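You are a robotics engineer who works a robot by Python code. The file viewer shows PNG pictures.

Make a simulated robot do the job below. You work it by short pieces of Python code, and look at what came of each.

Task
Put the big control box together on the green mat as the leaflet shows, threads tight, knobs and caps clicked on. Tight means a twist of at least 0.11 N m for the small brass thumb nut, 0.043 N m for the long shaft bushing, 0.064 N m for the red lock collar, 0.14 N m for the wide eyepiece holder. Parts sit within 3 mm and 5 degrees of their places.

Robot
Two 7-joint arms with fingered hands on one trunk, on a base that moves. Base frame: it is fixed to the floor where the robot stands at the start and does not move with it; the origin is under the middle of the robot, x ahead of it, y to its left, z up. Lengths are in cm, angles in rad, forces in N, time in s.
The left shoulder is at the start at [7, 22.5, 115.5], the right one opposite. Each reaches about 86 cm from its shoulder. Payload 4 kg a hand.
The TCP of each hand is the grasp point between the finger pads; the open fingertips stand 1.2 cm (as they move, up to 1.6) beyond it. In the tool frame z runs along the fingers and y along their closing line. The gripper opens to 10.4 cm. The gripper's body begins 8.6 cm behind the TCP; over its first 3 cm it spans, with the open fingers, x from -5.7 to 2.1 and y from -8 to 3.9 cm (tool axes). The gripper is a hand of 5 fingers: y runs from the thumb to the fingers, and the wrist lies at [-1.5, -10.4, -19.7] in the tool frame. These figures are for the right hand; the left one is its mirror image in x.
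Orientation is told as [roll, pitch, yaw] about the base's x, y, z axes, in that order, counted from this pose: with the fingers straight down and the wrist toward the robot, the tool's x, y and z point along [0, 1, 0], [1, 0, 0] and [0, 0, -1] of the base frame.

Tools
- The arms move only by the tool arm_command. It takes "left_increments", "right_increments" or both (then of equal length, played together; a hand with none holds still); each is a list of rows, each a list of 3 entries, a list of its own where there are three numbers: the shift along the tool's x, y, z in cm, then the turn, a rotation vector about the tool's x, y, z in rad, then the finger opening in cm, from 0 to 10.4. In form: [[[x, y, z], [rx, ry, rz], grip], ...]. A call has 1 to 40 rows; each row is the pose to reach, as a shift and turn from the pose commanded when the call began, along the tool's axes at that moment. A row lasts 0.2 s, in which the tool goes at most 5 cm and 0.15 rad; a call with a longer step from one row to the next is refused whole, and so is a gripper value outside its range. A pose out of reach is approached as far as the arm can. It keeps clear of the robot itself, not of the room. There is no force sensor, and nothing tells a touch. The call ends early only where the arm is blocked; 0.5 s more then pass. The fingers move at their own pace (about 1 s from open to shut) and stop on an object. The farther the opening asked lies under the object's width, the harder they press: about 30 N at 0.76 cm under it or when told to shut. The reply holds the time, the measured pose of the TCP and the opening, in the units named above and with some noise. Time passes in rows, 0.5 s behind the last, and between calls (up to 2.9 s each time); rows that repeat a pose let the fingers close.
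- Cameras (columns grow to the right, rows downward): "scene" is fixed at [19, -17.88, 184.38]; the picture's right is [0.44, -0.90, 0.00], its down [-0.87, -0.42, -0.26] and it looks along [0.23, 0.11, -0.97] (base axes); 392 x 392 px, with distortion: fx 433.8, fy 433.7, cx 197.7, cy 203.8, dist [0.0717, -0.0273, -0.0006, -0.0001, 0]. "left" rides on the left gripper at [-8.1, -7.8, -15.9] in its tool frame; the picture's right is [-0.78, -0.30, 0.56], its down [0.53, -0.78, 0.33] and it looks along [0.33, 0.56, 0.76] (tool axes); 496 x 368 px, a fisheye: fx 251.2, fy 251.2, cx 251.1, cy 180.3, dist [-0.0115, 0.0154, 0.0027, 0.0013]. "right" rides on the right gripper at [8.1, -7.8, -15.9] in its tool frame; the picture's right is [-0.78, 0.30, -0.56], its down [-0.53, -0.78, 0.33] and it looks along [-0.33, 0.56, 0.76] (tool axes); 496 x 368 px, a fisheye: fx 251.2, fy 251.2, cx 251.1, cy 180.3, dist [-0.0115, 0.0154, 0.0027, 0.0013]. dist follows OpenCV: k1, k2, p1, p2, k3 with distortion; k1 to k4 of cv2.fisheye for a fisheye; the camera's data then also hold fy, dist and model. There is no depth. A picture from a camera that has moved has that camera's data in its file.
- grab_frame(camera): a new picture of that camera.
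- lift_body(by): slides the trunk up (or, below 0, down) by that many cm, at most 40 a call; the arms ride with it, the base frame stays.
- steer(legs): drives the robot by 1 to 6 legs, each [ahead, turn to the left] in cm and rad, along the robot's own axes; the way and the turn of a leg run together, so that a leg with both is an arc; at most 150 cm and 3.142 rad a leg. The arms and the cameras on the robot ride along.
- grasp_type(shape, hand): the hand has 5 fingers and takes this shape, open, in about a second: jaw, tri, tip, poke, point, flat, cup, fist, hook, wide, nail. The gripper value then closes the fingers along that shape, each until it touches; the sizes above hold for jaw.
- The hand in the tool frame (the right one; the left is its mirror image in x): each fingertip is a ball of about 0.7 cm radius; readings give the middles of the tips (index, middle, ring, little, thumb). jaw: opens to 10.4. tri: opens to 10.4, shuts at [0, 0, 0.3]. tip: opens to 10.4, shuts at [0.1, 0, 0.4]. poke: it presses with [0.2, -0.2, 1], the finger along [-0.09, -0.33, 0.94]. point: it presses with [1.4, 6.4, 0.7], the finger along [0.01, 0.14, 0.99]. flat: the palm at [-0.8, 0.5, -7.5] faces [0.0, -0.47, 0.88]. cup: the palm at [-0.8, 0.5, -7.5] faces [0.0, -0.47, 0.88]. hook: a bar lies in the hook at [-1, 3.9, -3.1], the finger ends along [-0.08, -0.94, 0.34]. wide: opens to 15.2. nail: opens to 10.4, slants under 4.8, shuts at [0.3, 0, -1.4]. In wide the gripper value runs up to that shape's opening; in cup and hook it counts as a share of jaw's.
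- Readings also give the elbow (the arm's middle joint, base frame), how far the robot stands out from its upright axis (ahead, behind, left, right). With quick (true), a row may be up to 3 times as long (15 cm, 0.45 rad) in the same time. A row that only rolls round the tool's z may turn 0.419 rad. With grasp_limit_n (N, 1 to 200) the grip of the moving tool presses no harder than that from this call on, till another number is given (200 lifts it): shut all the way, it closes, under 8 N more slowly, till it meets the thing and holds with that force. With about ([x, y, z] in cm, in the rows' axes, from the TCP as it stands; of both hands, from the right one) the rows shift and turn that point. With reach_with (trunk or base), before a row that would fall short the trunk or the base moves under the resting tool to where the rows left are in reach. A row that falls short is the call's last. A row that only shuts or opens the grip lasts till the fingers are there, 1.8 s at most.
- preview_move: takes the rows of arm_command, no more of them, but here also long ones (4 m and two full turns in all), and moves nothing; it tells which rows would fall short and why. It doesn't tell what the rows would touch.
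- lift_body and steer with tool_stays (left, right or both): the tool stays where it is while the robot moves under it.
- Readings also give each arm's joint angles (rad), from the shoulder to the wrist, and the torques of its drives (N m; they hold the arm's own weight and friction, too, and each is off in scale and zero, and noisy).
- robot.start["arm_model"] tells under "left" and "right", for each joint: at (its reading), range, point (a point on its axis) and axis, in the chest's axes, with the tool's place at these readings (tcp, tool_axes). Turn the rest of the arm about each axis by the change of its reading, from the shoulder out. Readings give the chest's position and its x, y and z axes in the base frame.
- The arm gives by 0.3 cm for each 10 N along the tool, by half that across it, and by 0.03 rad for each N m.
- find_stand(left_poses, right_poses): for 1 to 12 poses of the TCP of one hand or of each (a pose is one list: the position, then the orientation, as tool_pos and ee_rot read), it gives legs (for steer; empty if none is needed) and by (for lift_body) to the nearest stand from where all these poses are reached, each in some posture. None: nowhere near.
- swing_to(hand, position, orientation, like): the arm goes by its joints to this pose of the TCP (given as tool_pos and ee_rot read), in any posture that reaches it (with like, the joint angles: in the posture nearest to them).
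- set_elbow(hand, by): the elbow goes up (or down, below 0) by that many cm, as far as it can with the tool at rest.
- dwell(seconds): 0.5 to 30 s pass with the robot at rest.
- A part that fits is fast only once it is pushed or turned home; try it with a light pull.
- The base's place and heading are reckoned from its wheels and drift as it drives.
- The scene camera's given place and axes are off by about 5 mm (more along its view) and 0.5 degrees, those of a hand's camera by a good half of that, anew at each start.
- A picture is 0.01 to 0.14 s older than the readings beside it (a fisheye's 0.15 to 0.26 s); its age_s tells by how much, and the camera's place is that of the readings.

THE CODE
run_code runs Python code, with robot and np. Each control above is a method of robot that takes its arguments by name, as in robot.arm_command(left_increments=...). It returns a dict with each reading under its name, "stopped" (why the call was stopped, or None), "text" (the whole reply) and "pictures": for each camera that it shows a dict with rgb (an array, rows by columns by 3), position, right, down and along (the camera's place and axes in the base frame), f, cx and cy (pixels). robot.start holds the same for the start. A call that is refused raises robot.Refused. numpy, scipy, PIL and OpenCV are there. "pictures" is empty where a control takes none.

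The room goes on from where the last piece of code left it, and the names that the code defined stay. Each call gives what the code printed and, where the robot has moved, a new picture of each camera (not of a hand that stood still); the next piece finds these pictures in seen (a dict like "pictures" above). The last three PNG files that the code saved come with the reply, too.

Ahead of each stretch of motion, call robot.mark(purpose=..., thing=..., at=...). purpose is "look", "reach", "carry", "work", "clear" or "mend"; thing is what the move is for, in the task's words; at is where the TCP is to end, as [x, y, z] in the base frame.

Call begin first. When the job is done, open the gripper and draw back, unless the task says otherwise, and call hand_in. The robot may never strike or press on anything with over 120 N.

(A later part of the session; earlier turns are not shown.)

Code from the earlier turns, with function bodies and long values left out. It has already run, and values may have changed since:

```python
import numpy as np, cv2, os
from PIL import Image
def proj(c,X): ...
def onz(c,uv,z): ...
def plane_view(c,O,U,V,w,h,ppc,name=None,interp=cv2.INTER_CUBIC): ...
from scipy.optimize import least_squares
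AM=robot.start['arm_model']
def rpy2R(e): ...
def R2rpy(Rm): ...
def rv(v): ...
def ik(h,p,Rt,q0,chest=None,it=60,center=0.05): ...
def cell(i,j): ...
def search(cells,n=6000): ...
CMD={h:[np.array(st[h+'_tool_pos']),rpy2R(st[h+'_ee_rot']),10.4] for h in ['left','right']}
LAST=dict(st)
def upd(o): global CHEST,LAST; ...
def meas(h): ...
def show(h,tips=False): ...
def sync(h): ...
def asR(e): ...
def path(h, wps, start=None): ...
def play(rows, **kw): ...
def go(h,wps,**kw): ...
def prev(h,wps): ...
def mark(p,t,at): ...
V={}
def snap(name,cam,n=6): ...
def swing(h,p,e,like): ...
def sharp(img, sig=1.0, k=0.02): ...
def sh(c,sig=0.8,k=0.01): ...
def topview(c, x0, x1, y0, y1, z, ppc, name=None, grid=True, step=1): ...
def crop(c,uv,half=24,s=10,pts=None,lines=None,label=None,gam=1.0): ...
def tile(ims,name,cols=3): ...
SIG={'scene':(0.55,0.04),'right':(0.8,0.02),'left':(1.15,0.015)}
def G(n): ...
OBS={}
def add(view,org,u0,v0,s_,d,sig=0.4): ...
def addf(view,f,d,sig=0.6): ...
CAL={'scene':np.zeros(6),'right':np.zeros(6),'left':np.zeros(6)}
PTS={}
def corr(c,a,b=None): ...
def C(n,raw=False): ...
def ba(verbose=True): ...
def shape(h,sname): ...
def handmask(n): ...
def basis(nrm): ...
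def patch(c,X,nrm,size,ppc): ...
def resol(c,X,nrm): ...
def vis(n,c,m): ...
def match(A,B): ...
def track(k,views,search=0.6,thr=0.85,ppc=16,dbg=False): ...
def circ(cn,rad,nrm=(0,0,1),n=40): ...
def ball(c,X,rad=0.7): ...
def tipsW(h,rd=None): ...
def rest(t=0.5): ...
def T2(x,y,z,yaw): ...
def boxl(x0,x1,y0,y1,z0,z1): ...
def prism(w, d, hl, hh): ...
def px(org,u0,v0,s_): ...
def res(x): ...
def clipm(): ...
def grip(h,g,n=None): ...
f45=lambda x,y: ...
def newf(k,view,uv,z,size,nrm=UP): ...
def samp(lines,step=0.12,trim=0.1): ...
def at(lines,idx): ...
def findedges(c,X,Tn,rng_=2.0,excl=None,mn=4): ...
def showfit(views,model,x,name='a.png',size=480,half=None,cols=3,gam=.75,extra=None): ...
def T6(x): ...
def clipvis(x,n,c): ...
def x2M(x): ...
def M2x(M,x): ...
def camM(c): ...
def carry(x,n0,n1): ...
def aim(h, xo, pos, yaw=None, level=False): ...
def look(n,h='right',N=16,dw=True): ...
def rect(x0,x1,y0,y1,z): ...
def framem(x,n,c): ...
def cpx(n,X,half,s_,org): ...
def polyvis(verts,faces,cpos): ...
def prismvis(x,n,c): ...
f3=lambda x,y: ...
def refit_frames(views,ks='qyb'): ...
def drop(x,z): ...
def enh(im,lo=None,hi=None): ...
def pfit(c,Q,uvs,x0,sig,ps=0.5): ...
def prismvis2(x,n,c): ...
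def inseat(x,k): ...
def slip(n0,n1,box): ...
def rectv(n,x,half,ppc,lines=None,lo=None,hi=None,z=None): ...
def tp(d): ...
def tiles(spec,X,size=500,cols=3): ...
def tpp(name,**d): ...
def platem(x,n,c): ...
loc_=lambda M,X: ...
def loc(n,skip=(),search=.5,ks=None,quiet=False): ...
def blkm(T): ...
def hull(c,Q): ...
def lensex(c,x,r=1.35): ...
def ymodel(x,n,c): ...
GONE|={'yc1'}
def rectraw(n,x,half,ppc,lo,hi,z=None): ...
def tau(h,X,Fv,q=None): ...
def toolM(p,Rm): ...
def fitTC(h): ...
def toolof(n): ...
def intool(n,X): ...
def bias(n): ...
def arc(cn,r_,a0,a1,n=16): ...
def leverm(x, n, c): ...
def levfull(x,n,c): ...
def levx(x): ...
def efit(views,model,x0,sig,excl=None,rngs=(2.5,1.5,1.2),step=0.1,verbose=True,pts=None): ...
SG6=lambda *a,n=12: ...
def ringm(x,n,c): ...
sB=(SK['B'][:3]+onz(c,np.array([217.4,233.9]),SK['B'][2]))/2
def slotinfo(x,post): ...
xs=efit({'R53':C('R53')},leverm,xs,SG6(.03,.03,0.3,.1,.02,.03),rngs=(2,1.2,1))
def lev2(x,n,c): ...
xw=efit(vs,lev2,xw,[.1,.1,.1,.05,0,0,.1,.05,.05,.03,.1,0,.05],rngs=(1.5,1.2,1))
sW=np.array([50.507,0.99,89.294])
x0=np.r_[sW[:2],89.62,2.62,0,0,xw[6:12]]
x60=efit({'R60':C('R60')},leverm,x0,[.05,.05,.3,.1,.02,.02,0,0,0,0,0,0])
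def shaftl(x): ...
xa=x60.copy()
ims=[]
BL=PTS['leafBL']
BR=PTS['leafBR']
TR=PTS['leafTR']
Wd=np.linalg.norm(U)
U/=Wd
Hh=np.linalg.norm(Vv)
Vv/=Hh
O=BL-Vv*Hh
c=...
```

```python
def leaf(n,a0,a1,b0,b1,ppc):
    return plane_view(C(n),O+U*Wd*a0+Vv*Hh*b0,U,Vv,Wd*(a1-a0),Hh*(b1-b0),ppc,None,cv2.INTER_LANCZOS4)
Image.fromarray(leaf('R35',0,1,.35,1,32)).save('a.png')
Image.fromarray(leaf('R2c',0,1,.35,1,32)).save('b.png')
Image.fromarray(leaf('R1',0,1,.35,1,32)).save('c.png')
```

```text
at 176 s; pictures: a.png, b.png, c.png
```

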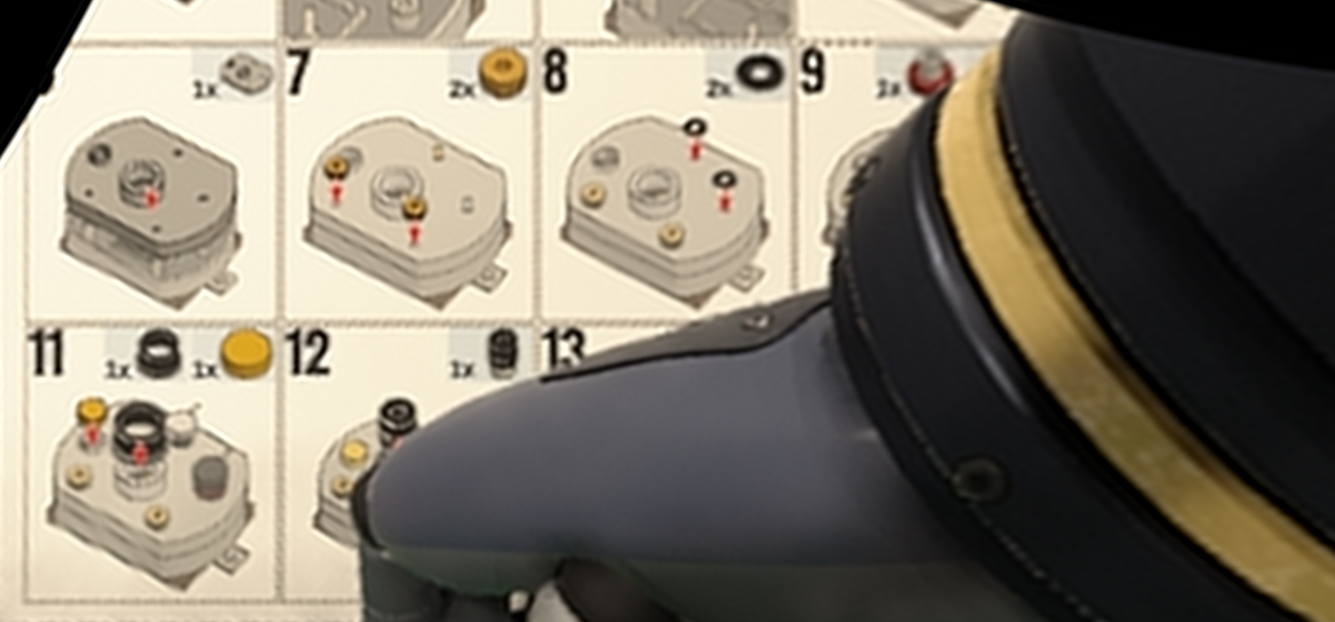

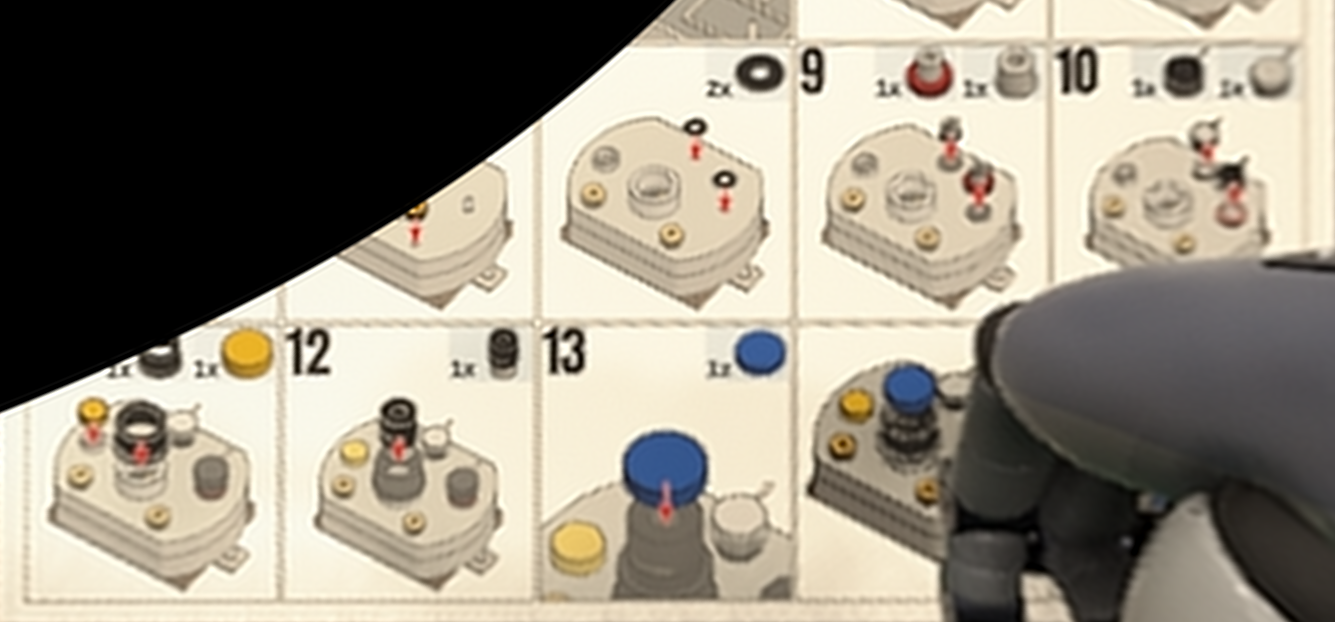

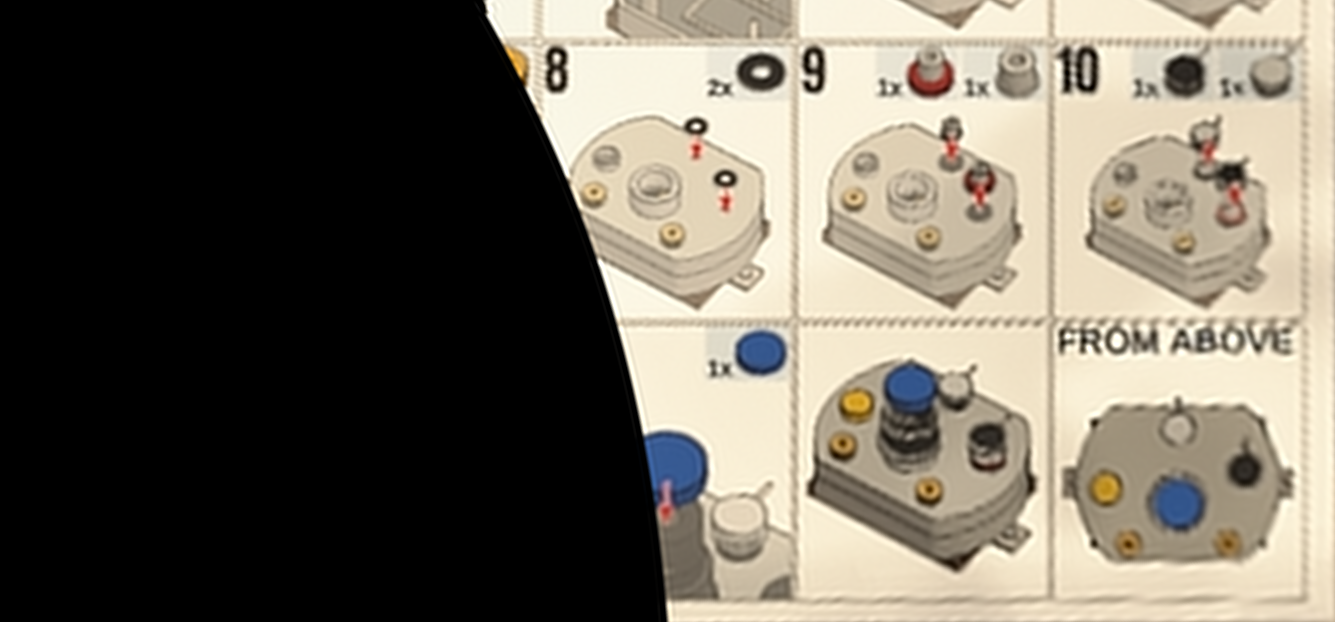

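```python
def outl(Rr,fl,z=0):
    a_=np.arcsin(fl/Rr); xx=Rr*np.cos(a_)
    return [arc((0,0,z),Rr,-a_+.03,a_-.03,24),arc((0,0,z),Rr,np.pi-a_+.03,np.pi+a_-.03,24),np.array([(-xx+.2,fl,z),(xx-.2,fl,z)]),np.array([(-xx+.2,-fl,z),(xx-.2,-fl,z)])]
# x: 0-5 pose, 6 R, 7 flat, 8,9 B, 10,11 W, 12,13 S1, 14,15 S2, 16 rB, 17 rW, 18 rS, 19,20 big boss, 21 h, 22 ro, 23 ri, 24,25 small boss, 26 h, 27 ro, 28 ri, 29 depth
def coverL(x,boss=True):
    L=outl(x[6],x[7])+[circ((x[8],x[9],0),x[16]),circ((x[10],x[11],0),x[17]),circ((x[12],x[13],0),x[18]),circ((x[14],x[15],0),x[18])]
    if boss: L+=[circ((x[19],x[20],x[21]),x[23]),circ((x[19],x[20],x[21]),x[22]),circ((x[24],x[25],x[26]),x[28]),circ((x[24],x[25],x[26]),x[27])]
    return L
def coverm(x,n,c):
    T=T6(x); return [T(l_) for l_ in coverL(x)]
cB,cW,c1,c2=[PTS[k] for k in ['cvB','cvW','cvS1','cvS2']]
yw=np.arctan2(*(c2-c1)[[1,0]]); X_=np.array([np.cos(yw),np.sin(yw),0]); Y_=np.array([-np.sin(yw),np.cos(yw),0])
o_=(c1+c2)/2+4.93*Y_
print(yw,o_,[((p_-o_)@X_,(p_-o_)@Y_) for p_ in (cB,cW,c1,c2)])
xc=np.r_[o_,yw,0,0,8,5.95,5.3,.86,0,4.27,-4,-4.93,4,-4.93,.3,.3,.26,0,-1.6,2,1.85,1.4,-6,-.5,.7,1,.6,1.8]
vs=['R60','R48','R5','R6','R14','R20','R34','R26','R53','R56','R35','L1']
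ims=[]
for n in vs:
    c=C(n); uv=proj(c,np.vstack(coverm(xc,n,c))); uv=np.clip(uv,0,[496,368]); cn=(uv.min(0)+uv.max(0))/2; hf=max(30,(uv.max(0)-uv.min(0)).max()/2+5)
    ims.append(crop(c,cn,hf,190/hf,lines=coverm(xc,n,c),label=n,gam=1.5))
tile(ims,'a.png',4)
```

```text
-3.05604660949655 [54.948 24.733 88.077] [(np.float64(5.421028133376252), np.float64(0.8876585057048247)), (np.float64(-0.010575618229451937), np.float64(4.24968855922535)), (np.float64(-4.0397067253020555), np.float64(-4.929999999999999)), (np.float64(4.039706725302056), np.float64(-4.930000000000001))]
at 176 s; pictures: a.png
```

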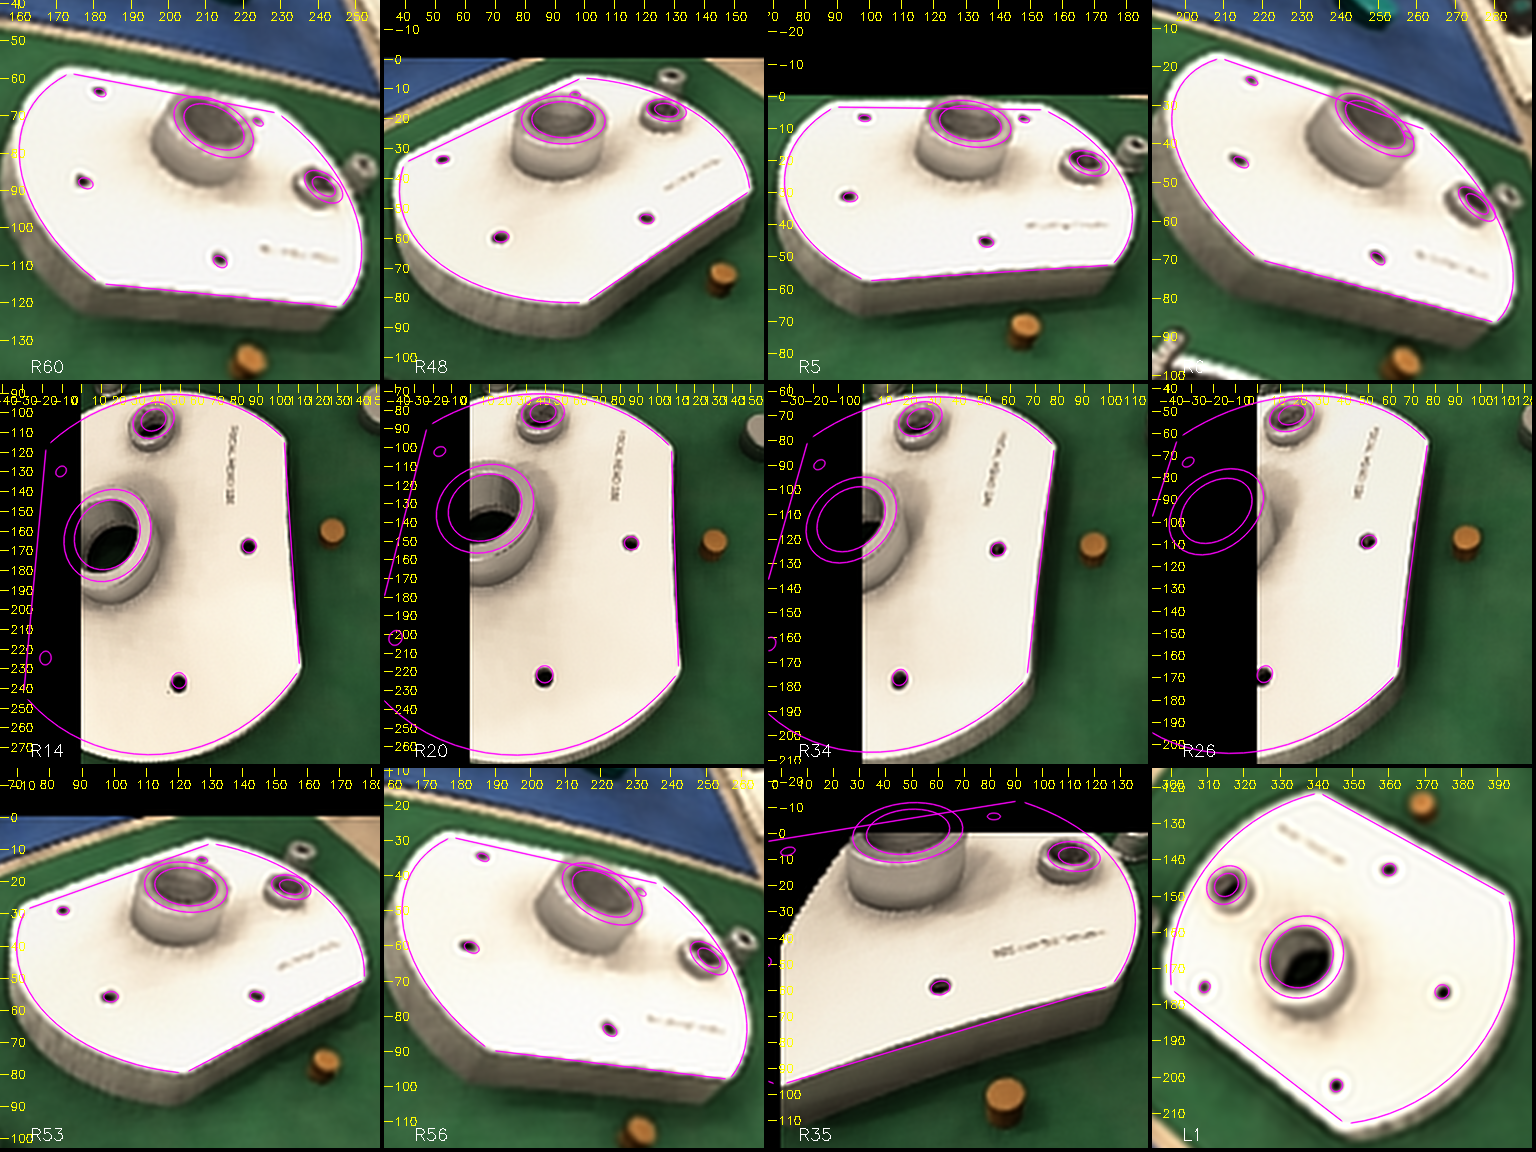

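```python
VS={n:C(n) for n in vs}
def occl(x,c):
    T=T6(x); out=[]
    for (cx_,cy_,h_,r_) in [(x[19],x[20],x[21],x[22]),(x[24],x[25],x[26],x[27])]:
        out.append(hull(c,T(np.vstack([circ((cx_,cy_,0),r_+.1),circ((cx_,cy_,h_),r_+.1)]))))
    return out
def coverm0(x,n,c):
    T=T6(x); return [T(l_) for l_ in coverL(x,False)]
def coverm1(x,n,c):
    T=T6(x); return [T(l_) for l_ in coverL(x)[8:]]
sg=np.zeros(len(xc)); sg[:6]=[.2,.2,.2,.03,.001,.001]; sg[6:19]=[.2,.2]+[.15]*8+[.05]*3
xc=efit(VS,coverm0,xc,sg,{n:occl(xc,c) for n,c in VS.items()},step=.15)
sg=np.zeros(len(xc)); sg[19:29]=.2
xc=efit(VS,coverm1,xc,sg,step=.15)
ims=[]
for n in ['R14','R20','R34','R35']:
    c=C(n)
    for k in (8,10):
        X=T6(xc)([xc[k],xc[k+1],0]); uv=proj(c,X)
        if uv[0]>5: ims.append(crop(c,uv,10,16,lines=coverm(xc,n,c),label=n))
for n in ['R14','R48','R35','L1']:
    c=C(n); ims.append(crop(c,proj(c,T6(xc)([-2,-1.5,1])),40,4,lines=coverm(xc,n,c),label=n,gam=1.5))
tile(ims,'a.png',4)
```

```text
fit [54.916 24.907 88.13  -3.054 -0.001  0.     8.233  6.237  5.413  1.025  0.005  4.401 -3.987 -4.796  4.012 -4.765  0.299  0.306  0.234  0.    -1.6    2.
  1.85   1.4   -6.    -0.5    0.7    1.     0.6    1.8  ] 
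  sd [0.003 0.004 0.004 0.001 0.001 0.    0.003 0.004 0.01  0.01  0.009 0.008 0.023 0.022 0.018 0.018 0.006 0.006 0.01  0.    0.    0.    0.    0.    0.    0.
 0.    0.    0.    0.   ] rms 0.46 n 3383
fit [54.916 24.907 88.13  -3.054 -0.001  0.     8.233  6.237  5.413  1.025  0.005  4.401 -3.987 -4.796  4.012 -4.765  0.299  0.306  0.234  0.015 -1.576  1.987
  2.025  1.468 -5.769 -0.394  0.783  0.765  0.764  1.8  ] 
  sd [0.    0.    0.    0.    0.    0.    0.    0.    0.    0.    0.    0.    0.    0.    0.    0.    0.    0.    0.    0.005 0.006 0.007 0.004 0.004 0.009 0.007
 0.009 0.005 0.005 0.   ] rms 0.63 n 1917
at 176 s; pictures: a.png
```

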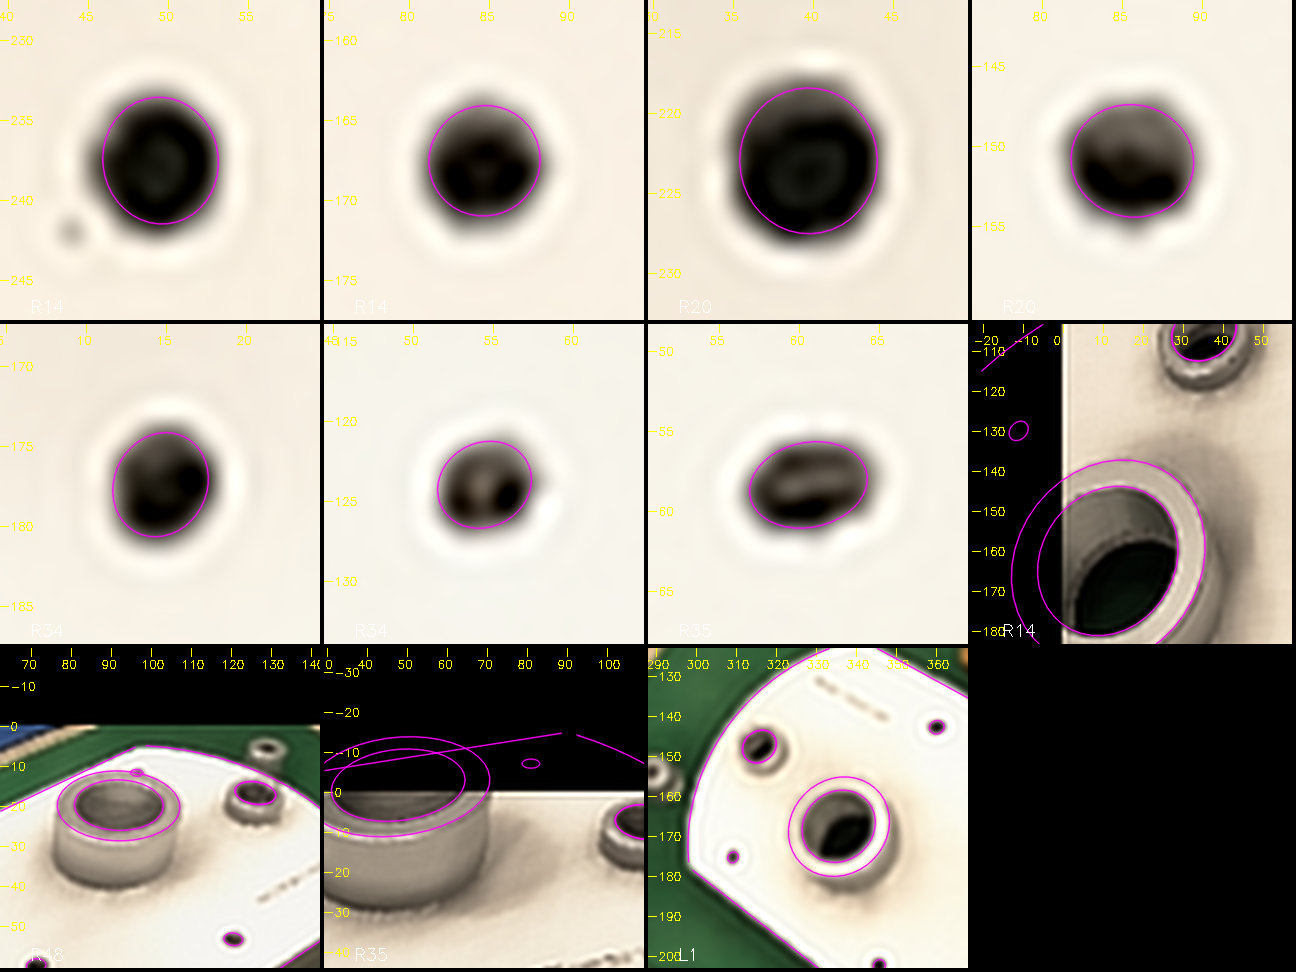

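```python
print(SIG, CAL)
bossW=T6(xc)([xc[19],xc[20],0]); print(bossW)
qR=np.array(LAST['right_joint angles']); qL=np.array(LAST['left_joint angles']); print(qR,qL)
print(np.array(AM['right']['range']).T)
for y in (0.4,.7,1.0,1.3,1.6):
    q,e1,e2=ik('right',bossW+[0,0,1.5],rpy2R([0,0,y]),qR,None,it=60); print('R',y,q,round(e1,2),round(e2,3))
for y in (-1.6,-1.3,-1,-.7,-.4):
    q,e1,e2=ik('left',bossW+[0,0,1.5],rpy2R([0,0,y]),qL,None,it=60); print('L',y,q,round(e1,2),round(e2,3))
    q,e1,e2=ik('left',np.array([45.4,3.9,93.5]),rpy2R([0,0,y+.956]),q,None,it=60); print('   ',q,round(e1,2),round(e2,3))
prev('right',[(bossW+[0,0,8],[0,0,1.0],None),(bossW+[0,0,1.5],None,None)])
prev('left',[(bossW+[0,0,8],[0,0,-1.0],None),(bossW+[0,0,1.5],None,None),(bossW+[0,0,10],None,None),([45.4,3.9,98],[0,0,-.04],None),([45.4,3.9,93],None,None)])
```

```text
{'scene': (0.55, 0.04), 'right': (0.8, 0.02), 'left': (1.15, 0.015)} {'scene': array([ 0.362, -0.061, -0.355,  0.001,  0.014, -0.009]), 'right': array([ 0.093,  0.33 , -0.308,  0.   , -0.003,  0.005]), 'left': array([-0.378, -0.064, -0.075,  0.002,  0.001,  0.001])}
[54.763 26.476 88.132]
[ 1.63   0.588 -1.604  1.854  1.466 -0.867  0.318] [ 1.169  1.417 -0.716  2.025  1.532 -1.393  0.291]
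[[-1.152 -0.401 -2.566  0.035 -2.862 -2.007 -3.002]
 [ 2.967  2.566  2.566  2.513  2.862  2.007  3.002]]
R 0.4 [ 1.407 -0.37  -1.558  0.965  0.854 -1.182  1.055] 0.0 0.0
R 0.7 [ 1.407 -0.303 -1.546  0.994  0.994 -1.028  0.716] 0.0 0.0
R 1.0 [ 1.408 -0.277 -1.529  0.939  1.231 -0.919  0.272] 0.0 0.0
R 1.3 [ 1.402 -0.306 -1.489  0.79   1.52  -0.922 -0.262] 0.0 0.0
R 1.6 [ 1.405 -0.391 -1.421  0.489  1.766 -1.062 -0.823] 2.24 0.032
L -1.6 [ 1.118  0.887 -1.038  1.376  1.863 -1.442 -1.21 ] 0.0 0.0
    [ 1.278  0.673 -1.327  2.186  0.939 -1.308  0.849] 0.0 0.0
L -1.3 [ 1.016  0.957 -0.942  1.527  1.743 -1.285 -0.889] 0.0 0.0
    [ 1.373  0.606 -1.443  2.214  0.838 -1.467  1.246] 0.0 0.0
L -1 [ 0.965  1.026 -0.93   1.672  1.588 -1.129 -0.522] 0.0 0.0
    [ 1.583  0.505 -1.66   2.197  0.887 -1.559  1.677] 0.0 0.0
L -0.7 [ 0.945  1.074 -0.95   1.802  1.36  -1.043 -0.089] 0.0 0.0
    [ 1.779  0.365 -1.845  2.137  1.051 -1.595  2.068] 0.0 0.0
L -0.4 [ 0.949  1.085 -0.985  1.907  1.096 -1.071  0.37 ] 0.0 0.0
    [ 1.892  0.232 -1.945  2.044  1.254 -1.62   2.364] 0.0 0.0
preview right every row is in reach
preview left every row is in reach
at 176 s; pictures: scene
```

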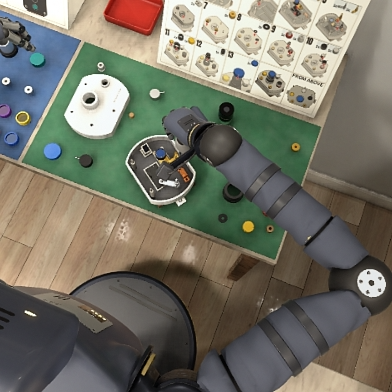

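```python
mark('reach','cover',bossW+[0,0,1.45])
shape('right','tri')
go('right',[(np.array([52,10,99.]),None,8.5),(bossW+[0,-1.5,8.5],[0,0,1.05],6.5),(bossW+[0,0,4.2],None,6.0,2.5)])
show('right',True)
look('R61'); loc('R61')
c=C('R61'); tile([crop(c,(235,220),(150,130),4,lines=coverm(xc,'',c),gam=1.2)],'a.png')
```

```text
right t 176.9 pos [50.59  1.   97.78] rpy [0.052, -0.054, 1.019] gap 9.17 | err [-0.024  0.069 -0.   ] [-3 -4 -5] q [ 1.63   0.588 -1.604  1.854  1.466 -0.867  0.318] chest [ -0.01   0.04 115.39] 
   tips [[0.81, 5.92, 0.27], [-0.87, 5.21, 0.4], [-2.39, -0.72, -5.51], [-3.61, -0.84, -6.19], [-0.05, -5.88, 0.19]]
right t 179.6 pos [54.74 26.54 92.38] rpy [0.001, 0.001, 1.047] gap 6.15 | err [-0.023  0.064  0.048] [ 0  1 -3] q [ 1.538 -0.279 -1.655  0.934  1.457 -0.857  0.222] chest [ -0.     0.03 115.87] 
right t 179.6 pos [54.74 26.54 92.38] rpy [0.001, 0.001, 1.047] gap 6.15 | err [-0.023  0.064  0.048] [ 0  1 -3] q [ 1.538 -0.279 -1.655  0.934  1.457 -0.857  0.222] chest [ -0.     0.03 115.87] 
   tips [[0.86, 3.89, 0.39], [-0.92, 3.56, 0.39], [-2.49, -0.73, -5.63], [-3.61, -0.84, -6.19], [-0.02, -3.68, 0.31]]
R61 feats 1 view corr [ 0.017  0.017 -0.016] [-1.106  0.838 -0.312] rms 0.04
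at 180 s; pictures: scene, right, a.png
```

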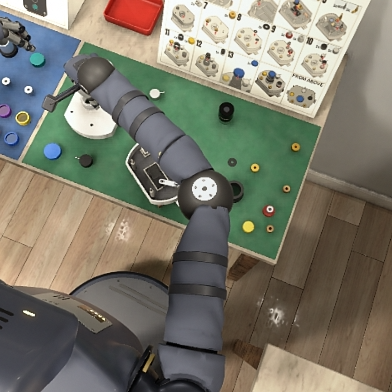

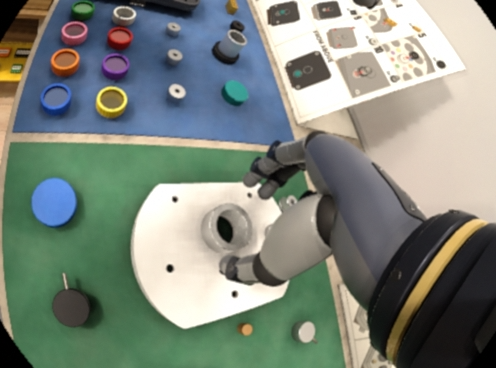

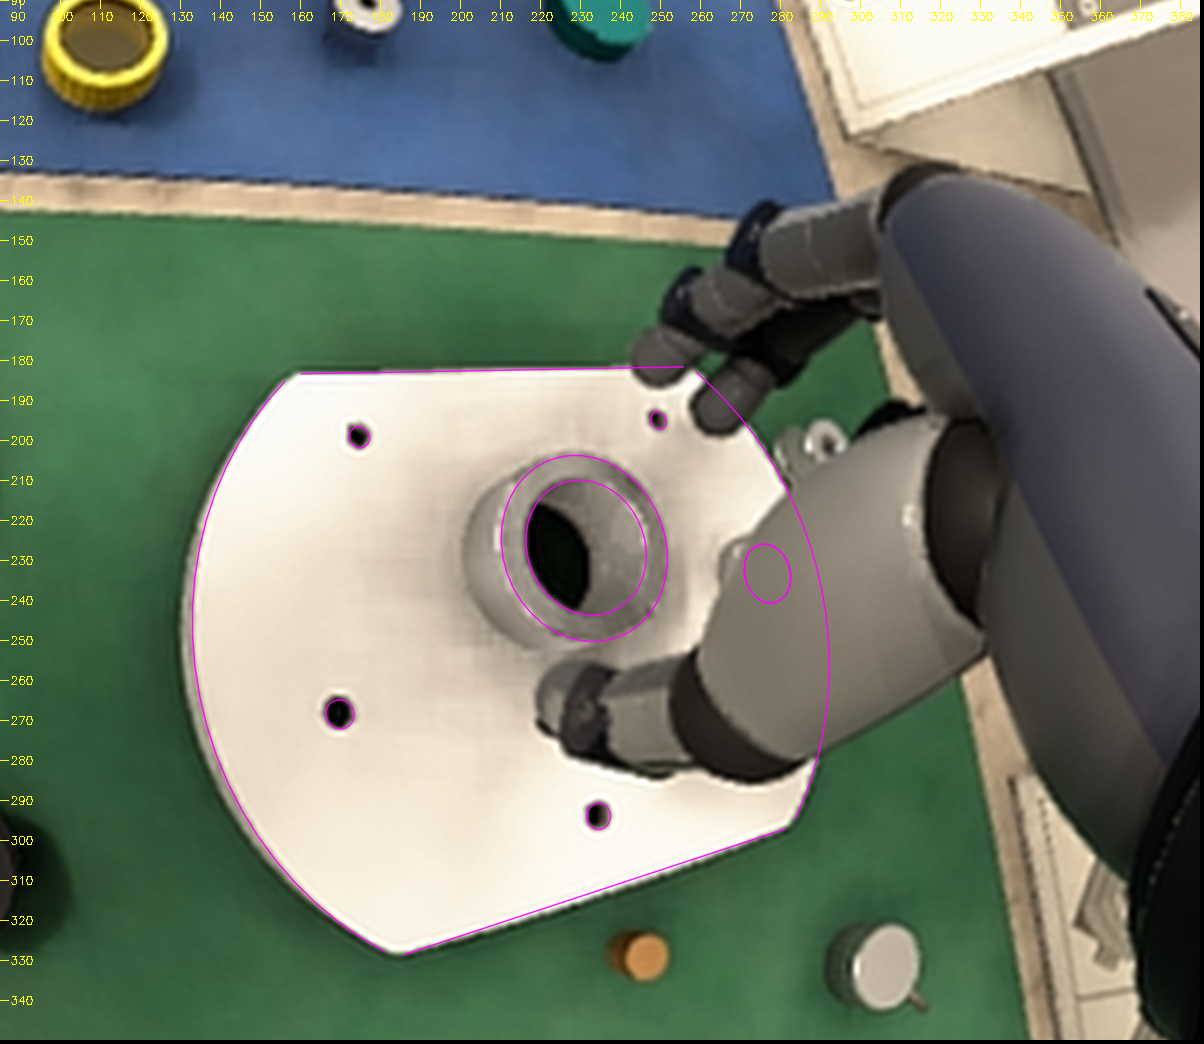

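```python
xc=efit({**VS,'R61':C('R61')},coverm0,xc,np.r_[[.2,.2,.2,.03,.001,.001],[.2,.2]+[.15]*8+[.05]*3,np.zeros(11)],{**{n:occl(xc,c) for n,c in VS.items()},'R61':[[(240,150),(330,130),(340,290),(215,285),(220,250),(258,250),(275,205),(255,190)]]},step=.15)
go('right',[(bossW+[0.02,-0.05,1.45],None,5.6,1.5)])
grip('right',0,20)
look('R62')
mark('carry','cover',[45.4,3.9,93.4])
go('right',[(CMD['right'][0]+[0,0,1.5],None,None,.8),(CMD['right'][0]+[0,0,8.2],None,None,2.5)])
look('R63'); show('right',True)
print(slip('R62','R63',(160,180,200,290)))
x62=xc.copy()
c=C('R62'); c2=C('R63'); x63=carry(xc,'R62','R63')
tile([crop(c,(225,235),(130,120),2.6,lines=coverm(xc,'',c),gam=1.2),crop(c2,(225,235),(130,120),2.6,lines=coverm(x63,'',c2),gam=1.2)],'a.png')
```

```text
fit [54.92  24.911 88.125 -3.054 -0.002  0.001  8.234  6.235  5.424  1.017  0.001  4.4   -3.973 -4.803  4.018 -4.775  0.302  0.309  0.24   0.015 -1.576  1.987
  2.025  1.468 -5.769 -0.394  0.783  0.765  0.764  1.8  ] 
  sd [0.003 0.003 0.003 0.001 0.    0.    0.003 0.003 0.009 0.009 0.009 0.007 0.02  0.017 0.015 0.015 0.006 0.005 0.008 0.    0.    0.    0.    0.    0.    0.
 0.    0.    0.    0.   ] rms 0.46 n 3616
right t 181.0 pos [54.83 26.54 89.58] rpy [0.003, 0.001, 1.047] gap 5.65 | err [ 0.047  0.114 -0.002] [ 1  3 -3] q [ 1.457 -0.283 -1.623  0.915  1.372 -0.853  0.209] chest [  0.    -0.02 115.58] 
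right t 183.0 pos [54.75 26.54 89.43] rpy [0.002, 0.002, 1.046] gap 3.29 | err [-0.033  0.114 -0.152] [-1  3 -4] q [ 1.457 -0.281 -1.623  0.918  1.37  -0.853  0.209] chest [  0.04  -0.01 115.57] 
   tips [[0.98, 2.39, 0.4], [-0.88, 2.38, 0.44], [-2.56, -0.7, -6.32], [-3.6, -0.71, -6.95], [-0.04, -2.58, 0.27]]
right t 185.6 pos [54.85 26.61 97.71] rpy [0.003, 0.0, 1.046] gap 3.24 | err [ 0.067  0.184 -0.072] [ 1  3 -4] q [ 1.576 -0.272 -1.511  0.944  1.421 -0.986  0.204] chest [  0.05  -0.01 115.57] 
right t 186.1 pos [54.86 26.6  97.71] rpy [0.003, 0.0, 1.046] gap 3.24 | err [ 0.077  0.174 -0.072] [ 1  3 -4] q [ 1.576 -0.272 -1.511  0.944  1.421 -0.986  0.204] chest [  0.04  -0.01 115.57] 
   tips [[0.84, 2.51, 0.45], [-0.94, 2.19, 0.35], [-2.5, -0.38, -6.51], [-3.69, -0.51, -7.1], [0.24, -2.58, 0.32]]
(array([-1.381, -3.878]), 0.828)
at 186 s; pictures: scene, right, a.png
```

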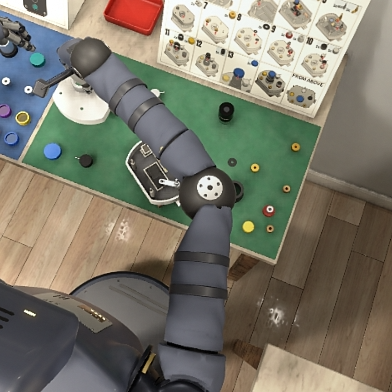

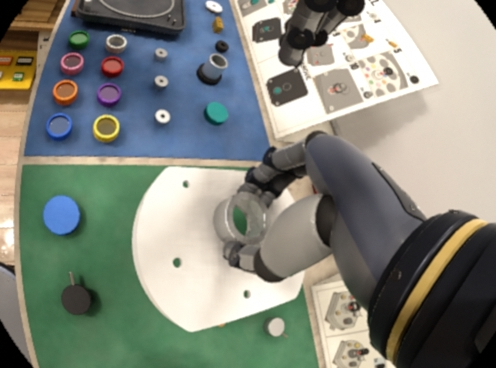

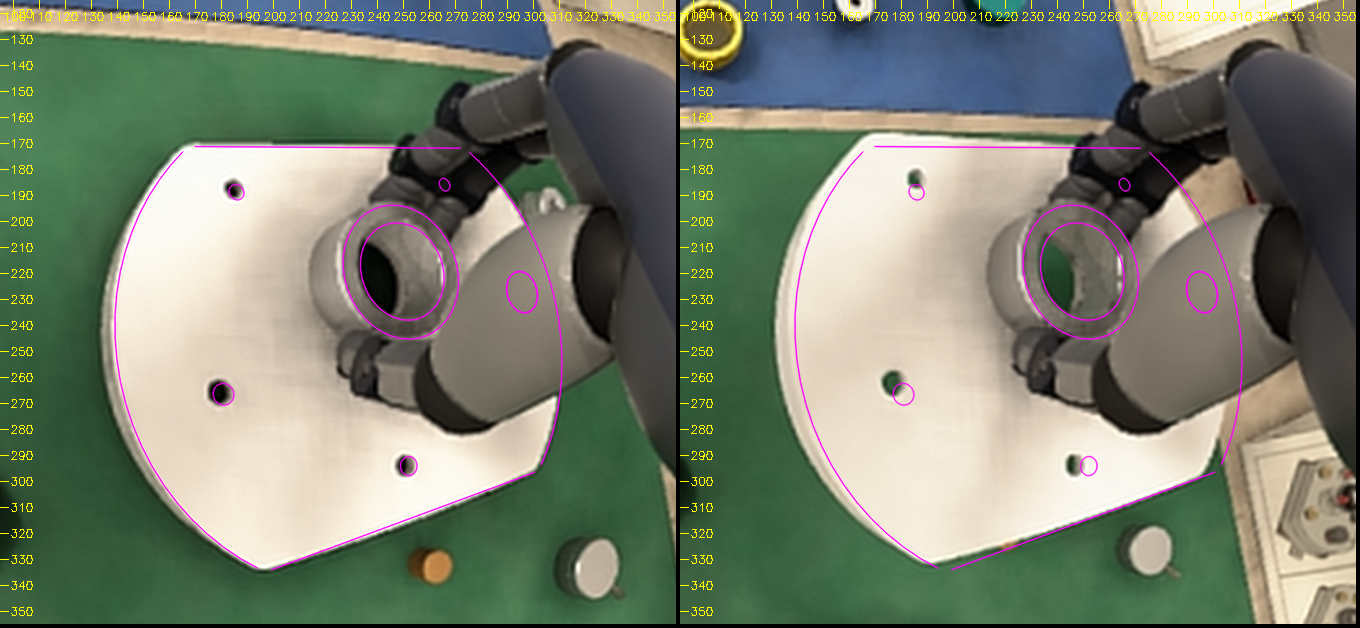

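```python
HEX=[[(238,160),(262,135),(330,120),(420,200),(420,300),(300,285),(275,285),(220,272),(219,244),(250,243),(262,243),(275,215),(272,205),(262,204),(250,195),(236,196)]]
def cfit(n,x0,s6=(.3,.3,.3,.05,.08,.08),rngs=(6,3.5,2,1.2),verbose=True):
    c=C(n); ex=HEX
    def m(x,n_,c_):
        T=T6(x); L=coverL(x); return [T(l_) for l_ in L[:8]+[L[8]]]
    return efit({n:c},m,x0,np.r_[s6,np.zeros(len(x0)-6)],{n:ex},rngs=rngs,step=.1,verbose=verbose)
def holes(n,x,ks=(8,10,14)):
    # hole centres by darkness
    c=C(n); out={}
    for k in ks:
        X=T6(x)([xc[k],xc[k+1],0]); uv=proj(c,X)
        for it in range(4):
            u,v=np.meshgrid(np.arange(-8,8.01,.25),np.arange(-8,8.01,.25)); im=cv2.remap(c['rgbf'],(u+uv[0]).astype(np.float32),(v+uv[1]).astype(np.float32),cv2.INTER_CUBIC)[...,2]
            w=(im<.5*(np.percentile(im,80)+np.percentile(im,4)))*(u*u+v*v<60); uv=uv+[(w*u).sum()/w.sum(),(w*v).sum()/w.sum()]
        out[k]=uv
    return out
h63=holes('R63',x63); print(h63)
def m9(x,n_,c_):
    T=T6(x); L=coverL(x); return [T(l_) for l_ in L[:9]]
x0=efit({'R63':C('R63')},m9,x63,np.r_[.3,.3,.3,.05,.08,.08,np.zeros(24)],{'R63':HEX},rngs=(3,),pts={'R63':[((xc[k],xc[k+1],0),uv,.05) for k,uv in h63.items()]},verbose=False); print(x0[:6])
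x63=cfit('R63',x0,rngs=(2.5,1.5,1.2),verbose=False); print(x63[:6])
showfit({'R63':C('R63')},m9,x63,size=900,gam=1.2)
snap('R63b','right',24); print(slip('R63','R63b',(165,170,200,290)),LAST['time_s'])
```

```text
{8: array([176.51, 262.13]), 10: array([246.155, 293.791]), 14: array([185.199, 183.792])}
[54.664 25.1   96.155 -3.093 -0.022 -0.051]
[54.726 25.11  96.141 -3.09  -0.024 -0.037]
(array([-0.   ,  0.001]), 1.0) 186.1
at 186 s; pictures: a.png
```

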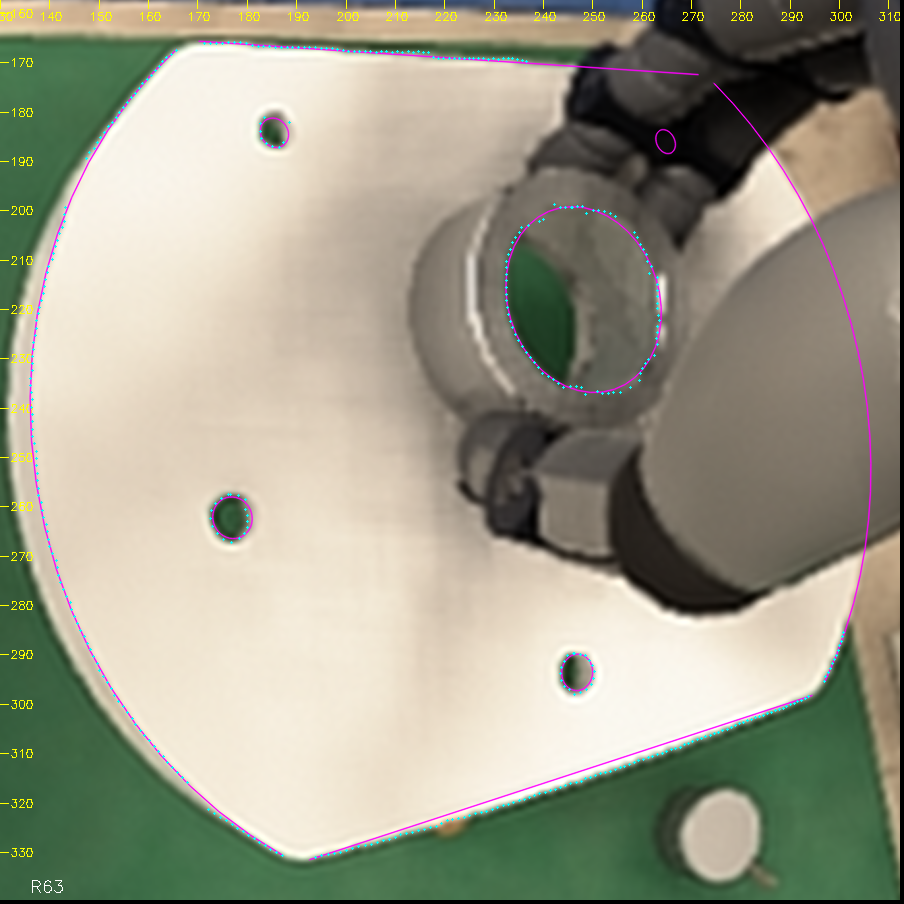

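```python
ims=[]
for nm,X,vv in [('B',np.r_[sB[:2],93.3],['R44','R48','R49','R53','R56','R60']),('S1',PTS['stS1'],['R5','R20','R35','R48','R53','R60']),('S2',PTS['stS2'],['R5','R20','R35','R48','R53','R60'])]:
    for n in vv:
        c=C(n); ims.append(crop(c,proj(c,X-[0,0,.3]),11,10,lines=[circ(X,.22)],label=nm+' '+n,gam=1.4))
tile(ims,'a.png',6)
```

```text
at 186 s; pictures: a.png
```

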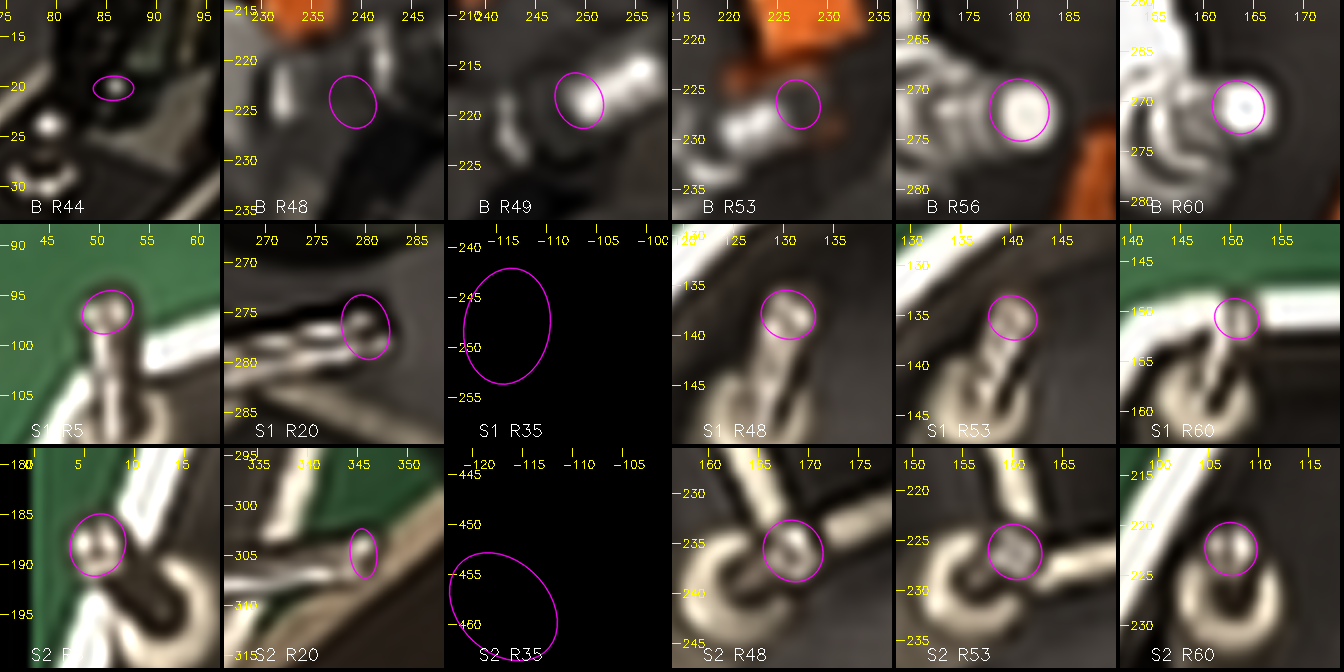

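```python
c=C('R60')
tB=onz(c,np.array([163.7,270.9]),93.3); tW=onz(c,np.array([219.0,232.6]),93.27); print(tB,tW)
Hm=np.array([[5.41,1.01],[0,4.4],[-4,-4.8],[4,-4.8]]); Hw=np.array([(tB[:2]+sB[:2])/2,(tW[:2]+sW[:2])/2,PTS['stS1'][:2],PTS['stS2'][:2]])
def r2(z): return (Hm@rv([0,0,z[2]])[:2,:2].T+z[:2]-Hw).ravel()
z_=least_squares(r2,[46.8,3.1,-2.1]).x; print(z_,r2(z_).reshape(4,2))
BXC=z_.copy()
GONE|={'cvB','cvW','cvS1','cvS2'}
pt,Rt=aim('right',x63,[z_[0],z_[1],96.3],z_[2],level=True); print(pt,R2rpy(Rt))
prev('right',[(pt+[0,0,.5],Rt,None),(pt-[0,0,4.4],None,None)])
```

```text
[44.874 -1.962 93.3  ] [50.528  1.005 93.27 ]
[46.71   3.221 -2.099] [[-0.009 -0.012]
 [-0.007  0.007]
 [ 0.002  0.01 ]
 [ 0.013 -0.006]]
[45.576  3.957 97.913] [-0.044  0.     2.041]
preview right every row is in reach
at 186 s; pictures: scene
```

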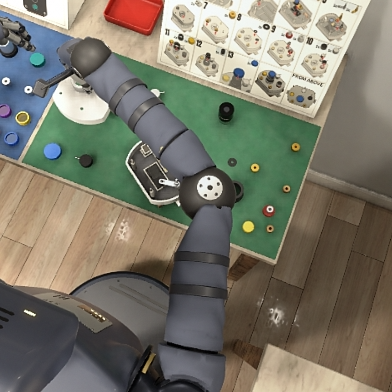

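```python
go('right',[(pt+[0,0,.5],Rt,None,2.5,.11),(pt-[0,0,1.5],None,None,.8)])
look('R64')
BOXF=['sW','sB','ymp','ypp','ypm','bmp','bmm','bpm','bpp','qmp','qmm','qpm','rmp','rpp','rmm','rpm','stS1','stS2','shS1','shS2']
GONE|=set(BOXF)
loc('R64')
print(slip('R63','R64',(165,170,200,290)))
x64=cfit('R64',carry(x63,'R63','R64'),rngs=(2.5,1.5,1.2),verbose=False); print(x64[:6],carry(x63,'R63','R64')[:6])
showfit({'R64':C('R64')},m9,x64,size=900,gam=1.2)
```

```text
right t 189.1 pos [45.42  4.1  96.44] rpy [-0.038, 0.0, 2.039] gap 3.17 | err [-0.156  0.143  0.027] [-3  6 -2] q [ 1.417  0.379 -1.342  1.616  1.888 -1.283 -0.869] chest [  0.01   0.04 115.47] 
R64 feats 3 view corr [ 0.02   0.006 -0.027] [ 0.016  0.256 -1.498] rms 0.08
(array([1.101, 1.339]), 0.857)
[46.826  3.067 94.856 -2.08  -0.015 -0.017] [46.803  3.044 94.91  -2.1   -0.    -0.002]
at 190 s; pictures: scene, right, a.png
```

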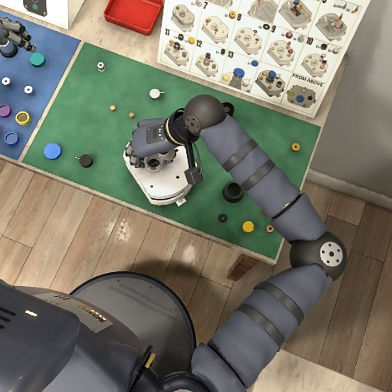

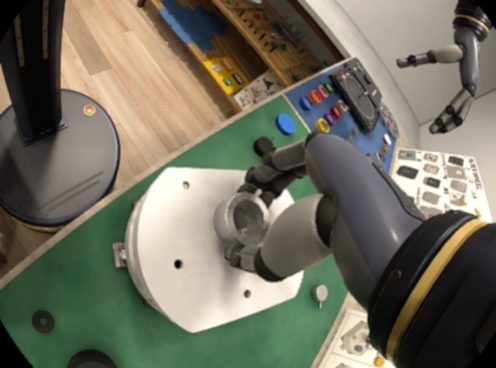

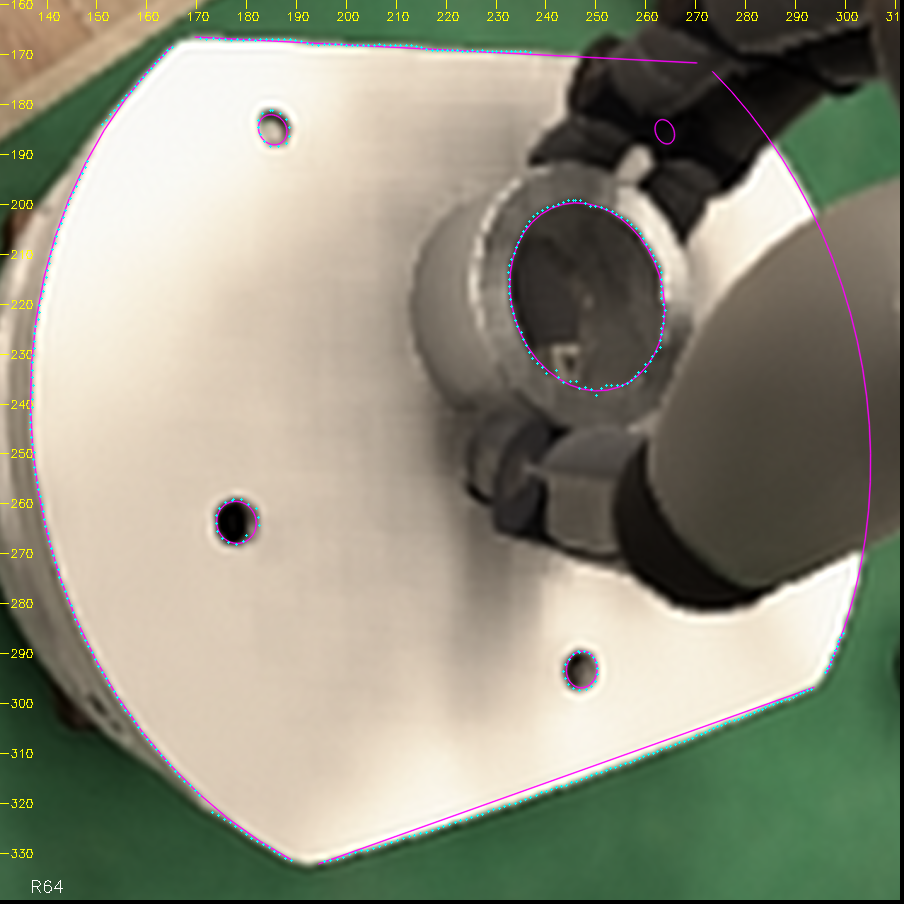

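```python
def cfit2(n,x0,rngs=(2.5,1.5,1.2),s6=(.3,.3,.3,.05,.08,.08)):
    def m(x,n_,c_):
        T=T6(x); L=coverL(x); return [T(l_) for l_ in [L[1],L[2],L[3],L[4],L[5],L[7],L[8]]]
    return efit({n:C(n)},m,x0,np.r_[s6,np.zeros(len(x0)-6)],{n:HEX},rngs=rngs,step=.08,verbose=False)
for n,x in (('R62',xc),('R63',x63),('R64',x64)):
    print(n,cfit(n,x,rngs=(2.5,1.5,1.2),verbose=False)[:6],cfit2(n,x)[:6])
print(xc[:6])
x64=cfit2('R64',x64)
c=C('R64'); print([k for k in OBS if 'R64' in OBS[k]])
ear=np.array([BXC[0],BXC[1],86.6])+9.3*np.array([np.cos(BXC[2]),np.sin(BXC[2]),0])
ims=[crop(c,(220,245),(105,95),5,lines=m9(x64,'',c),gam=1.3)]
tile(ims,'a.png')
ims=[]
for n in ['R64','R60','R56','R48','R53','R5']:
    c=C(n); ims.append(crop(c,proj(c,ear),18,9,pts=[ear],label=n))
tile(ims,'b.png')
```

```text
R62 [54.798 24.969 88.168 -3.056  0.002 -0.007] [54.781 24.977 88.18  -3.056  0.005 -0.006]
R63 [54.727 25.109 96.142 -3.09  -0.025 -0.036] [54.695 25.115 96.161 -3.09  -0.023 -0.035]
R64 [46.826  3.067 94.855 -2.08  -0.015 -0.017] [46.814  3.066 94.863 -2.08  -0.012 -0.017]
[54.92  24.911 88.125 -3.054 -0.002  0.001]
['w2', 'wk', 'lf1_0']
at 190 s; pictures: a.png, b.png
```

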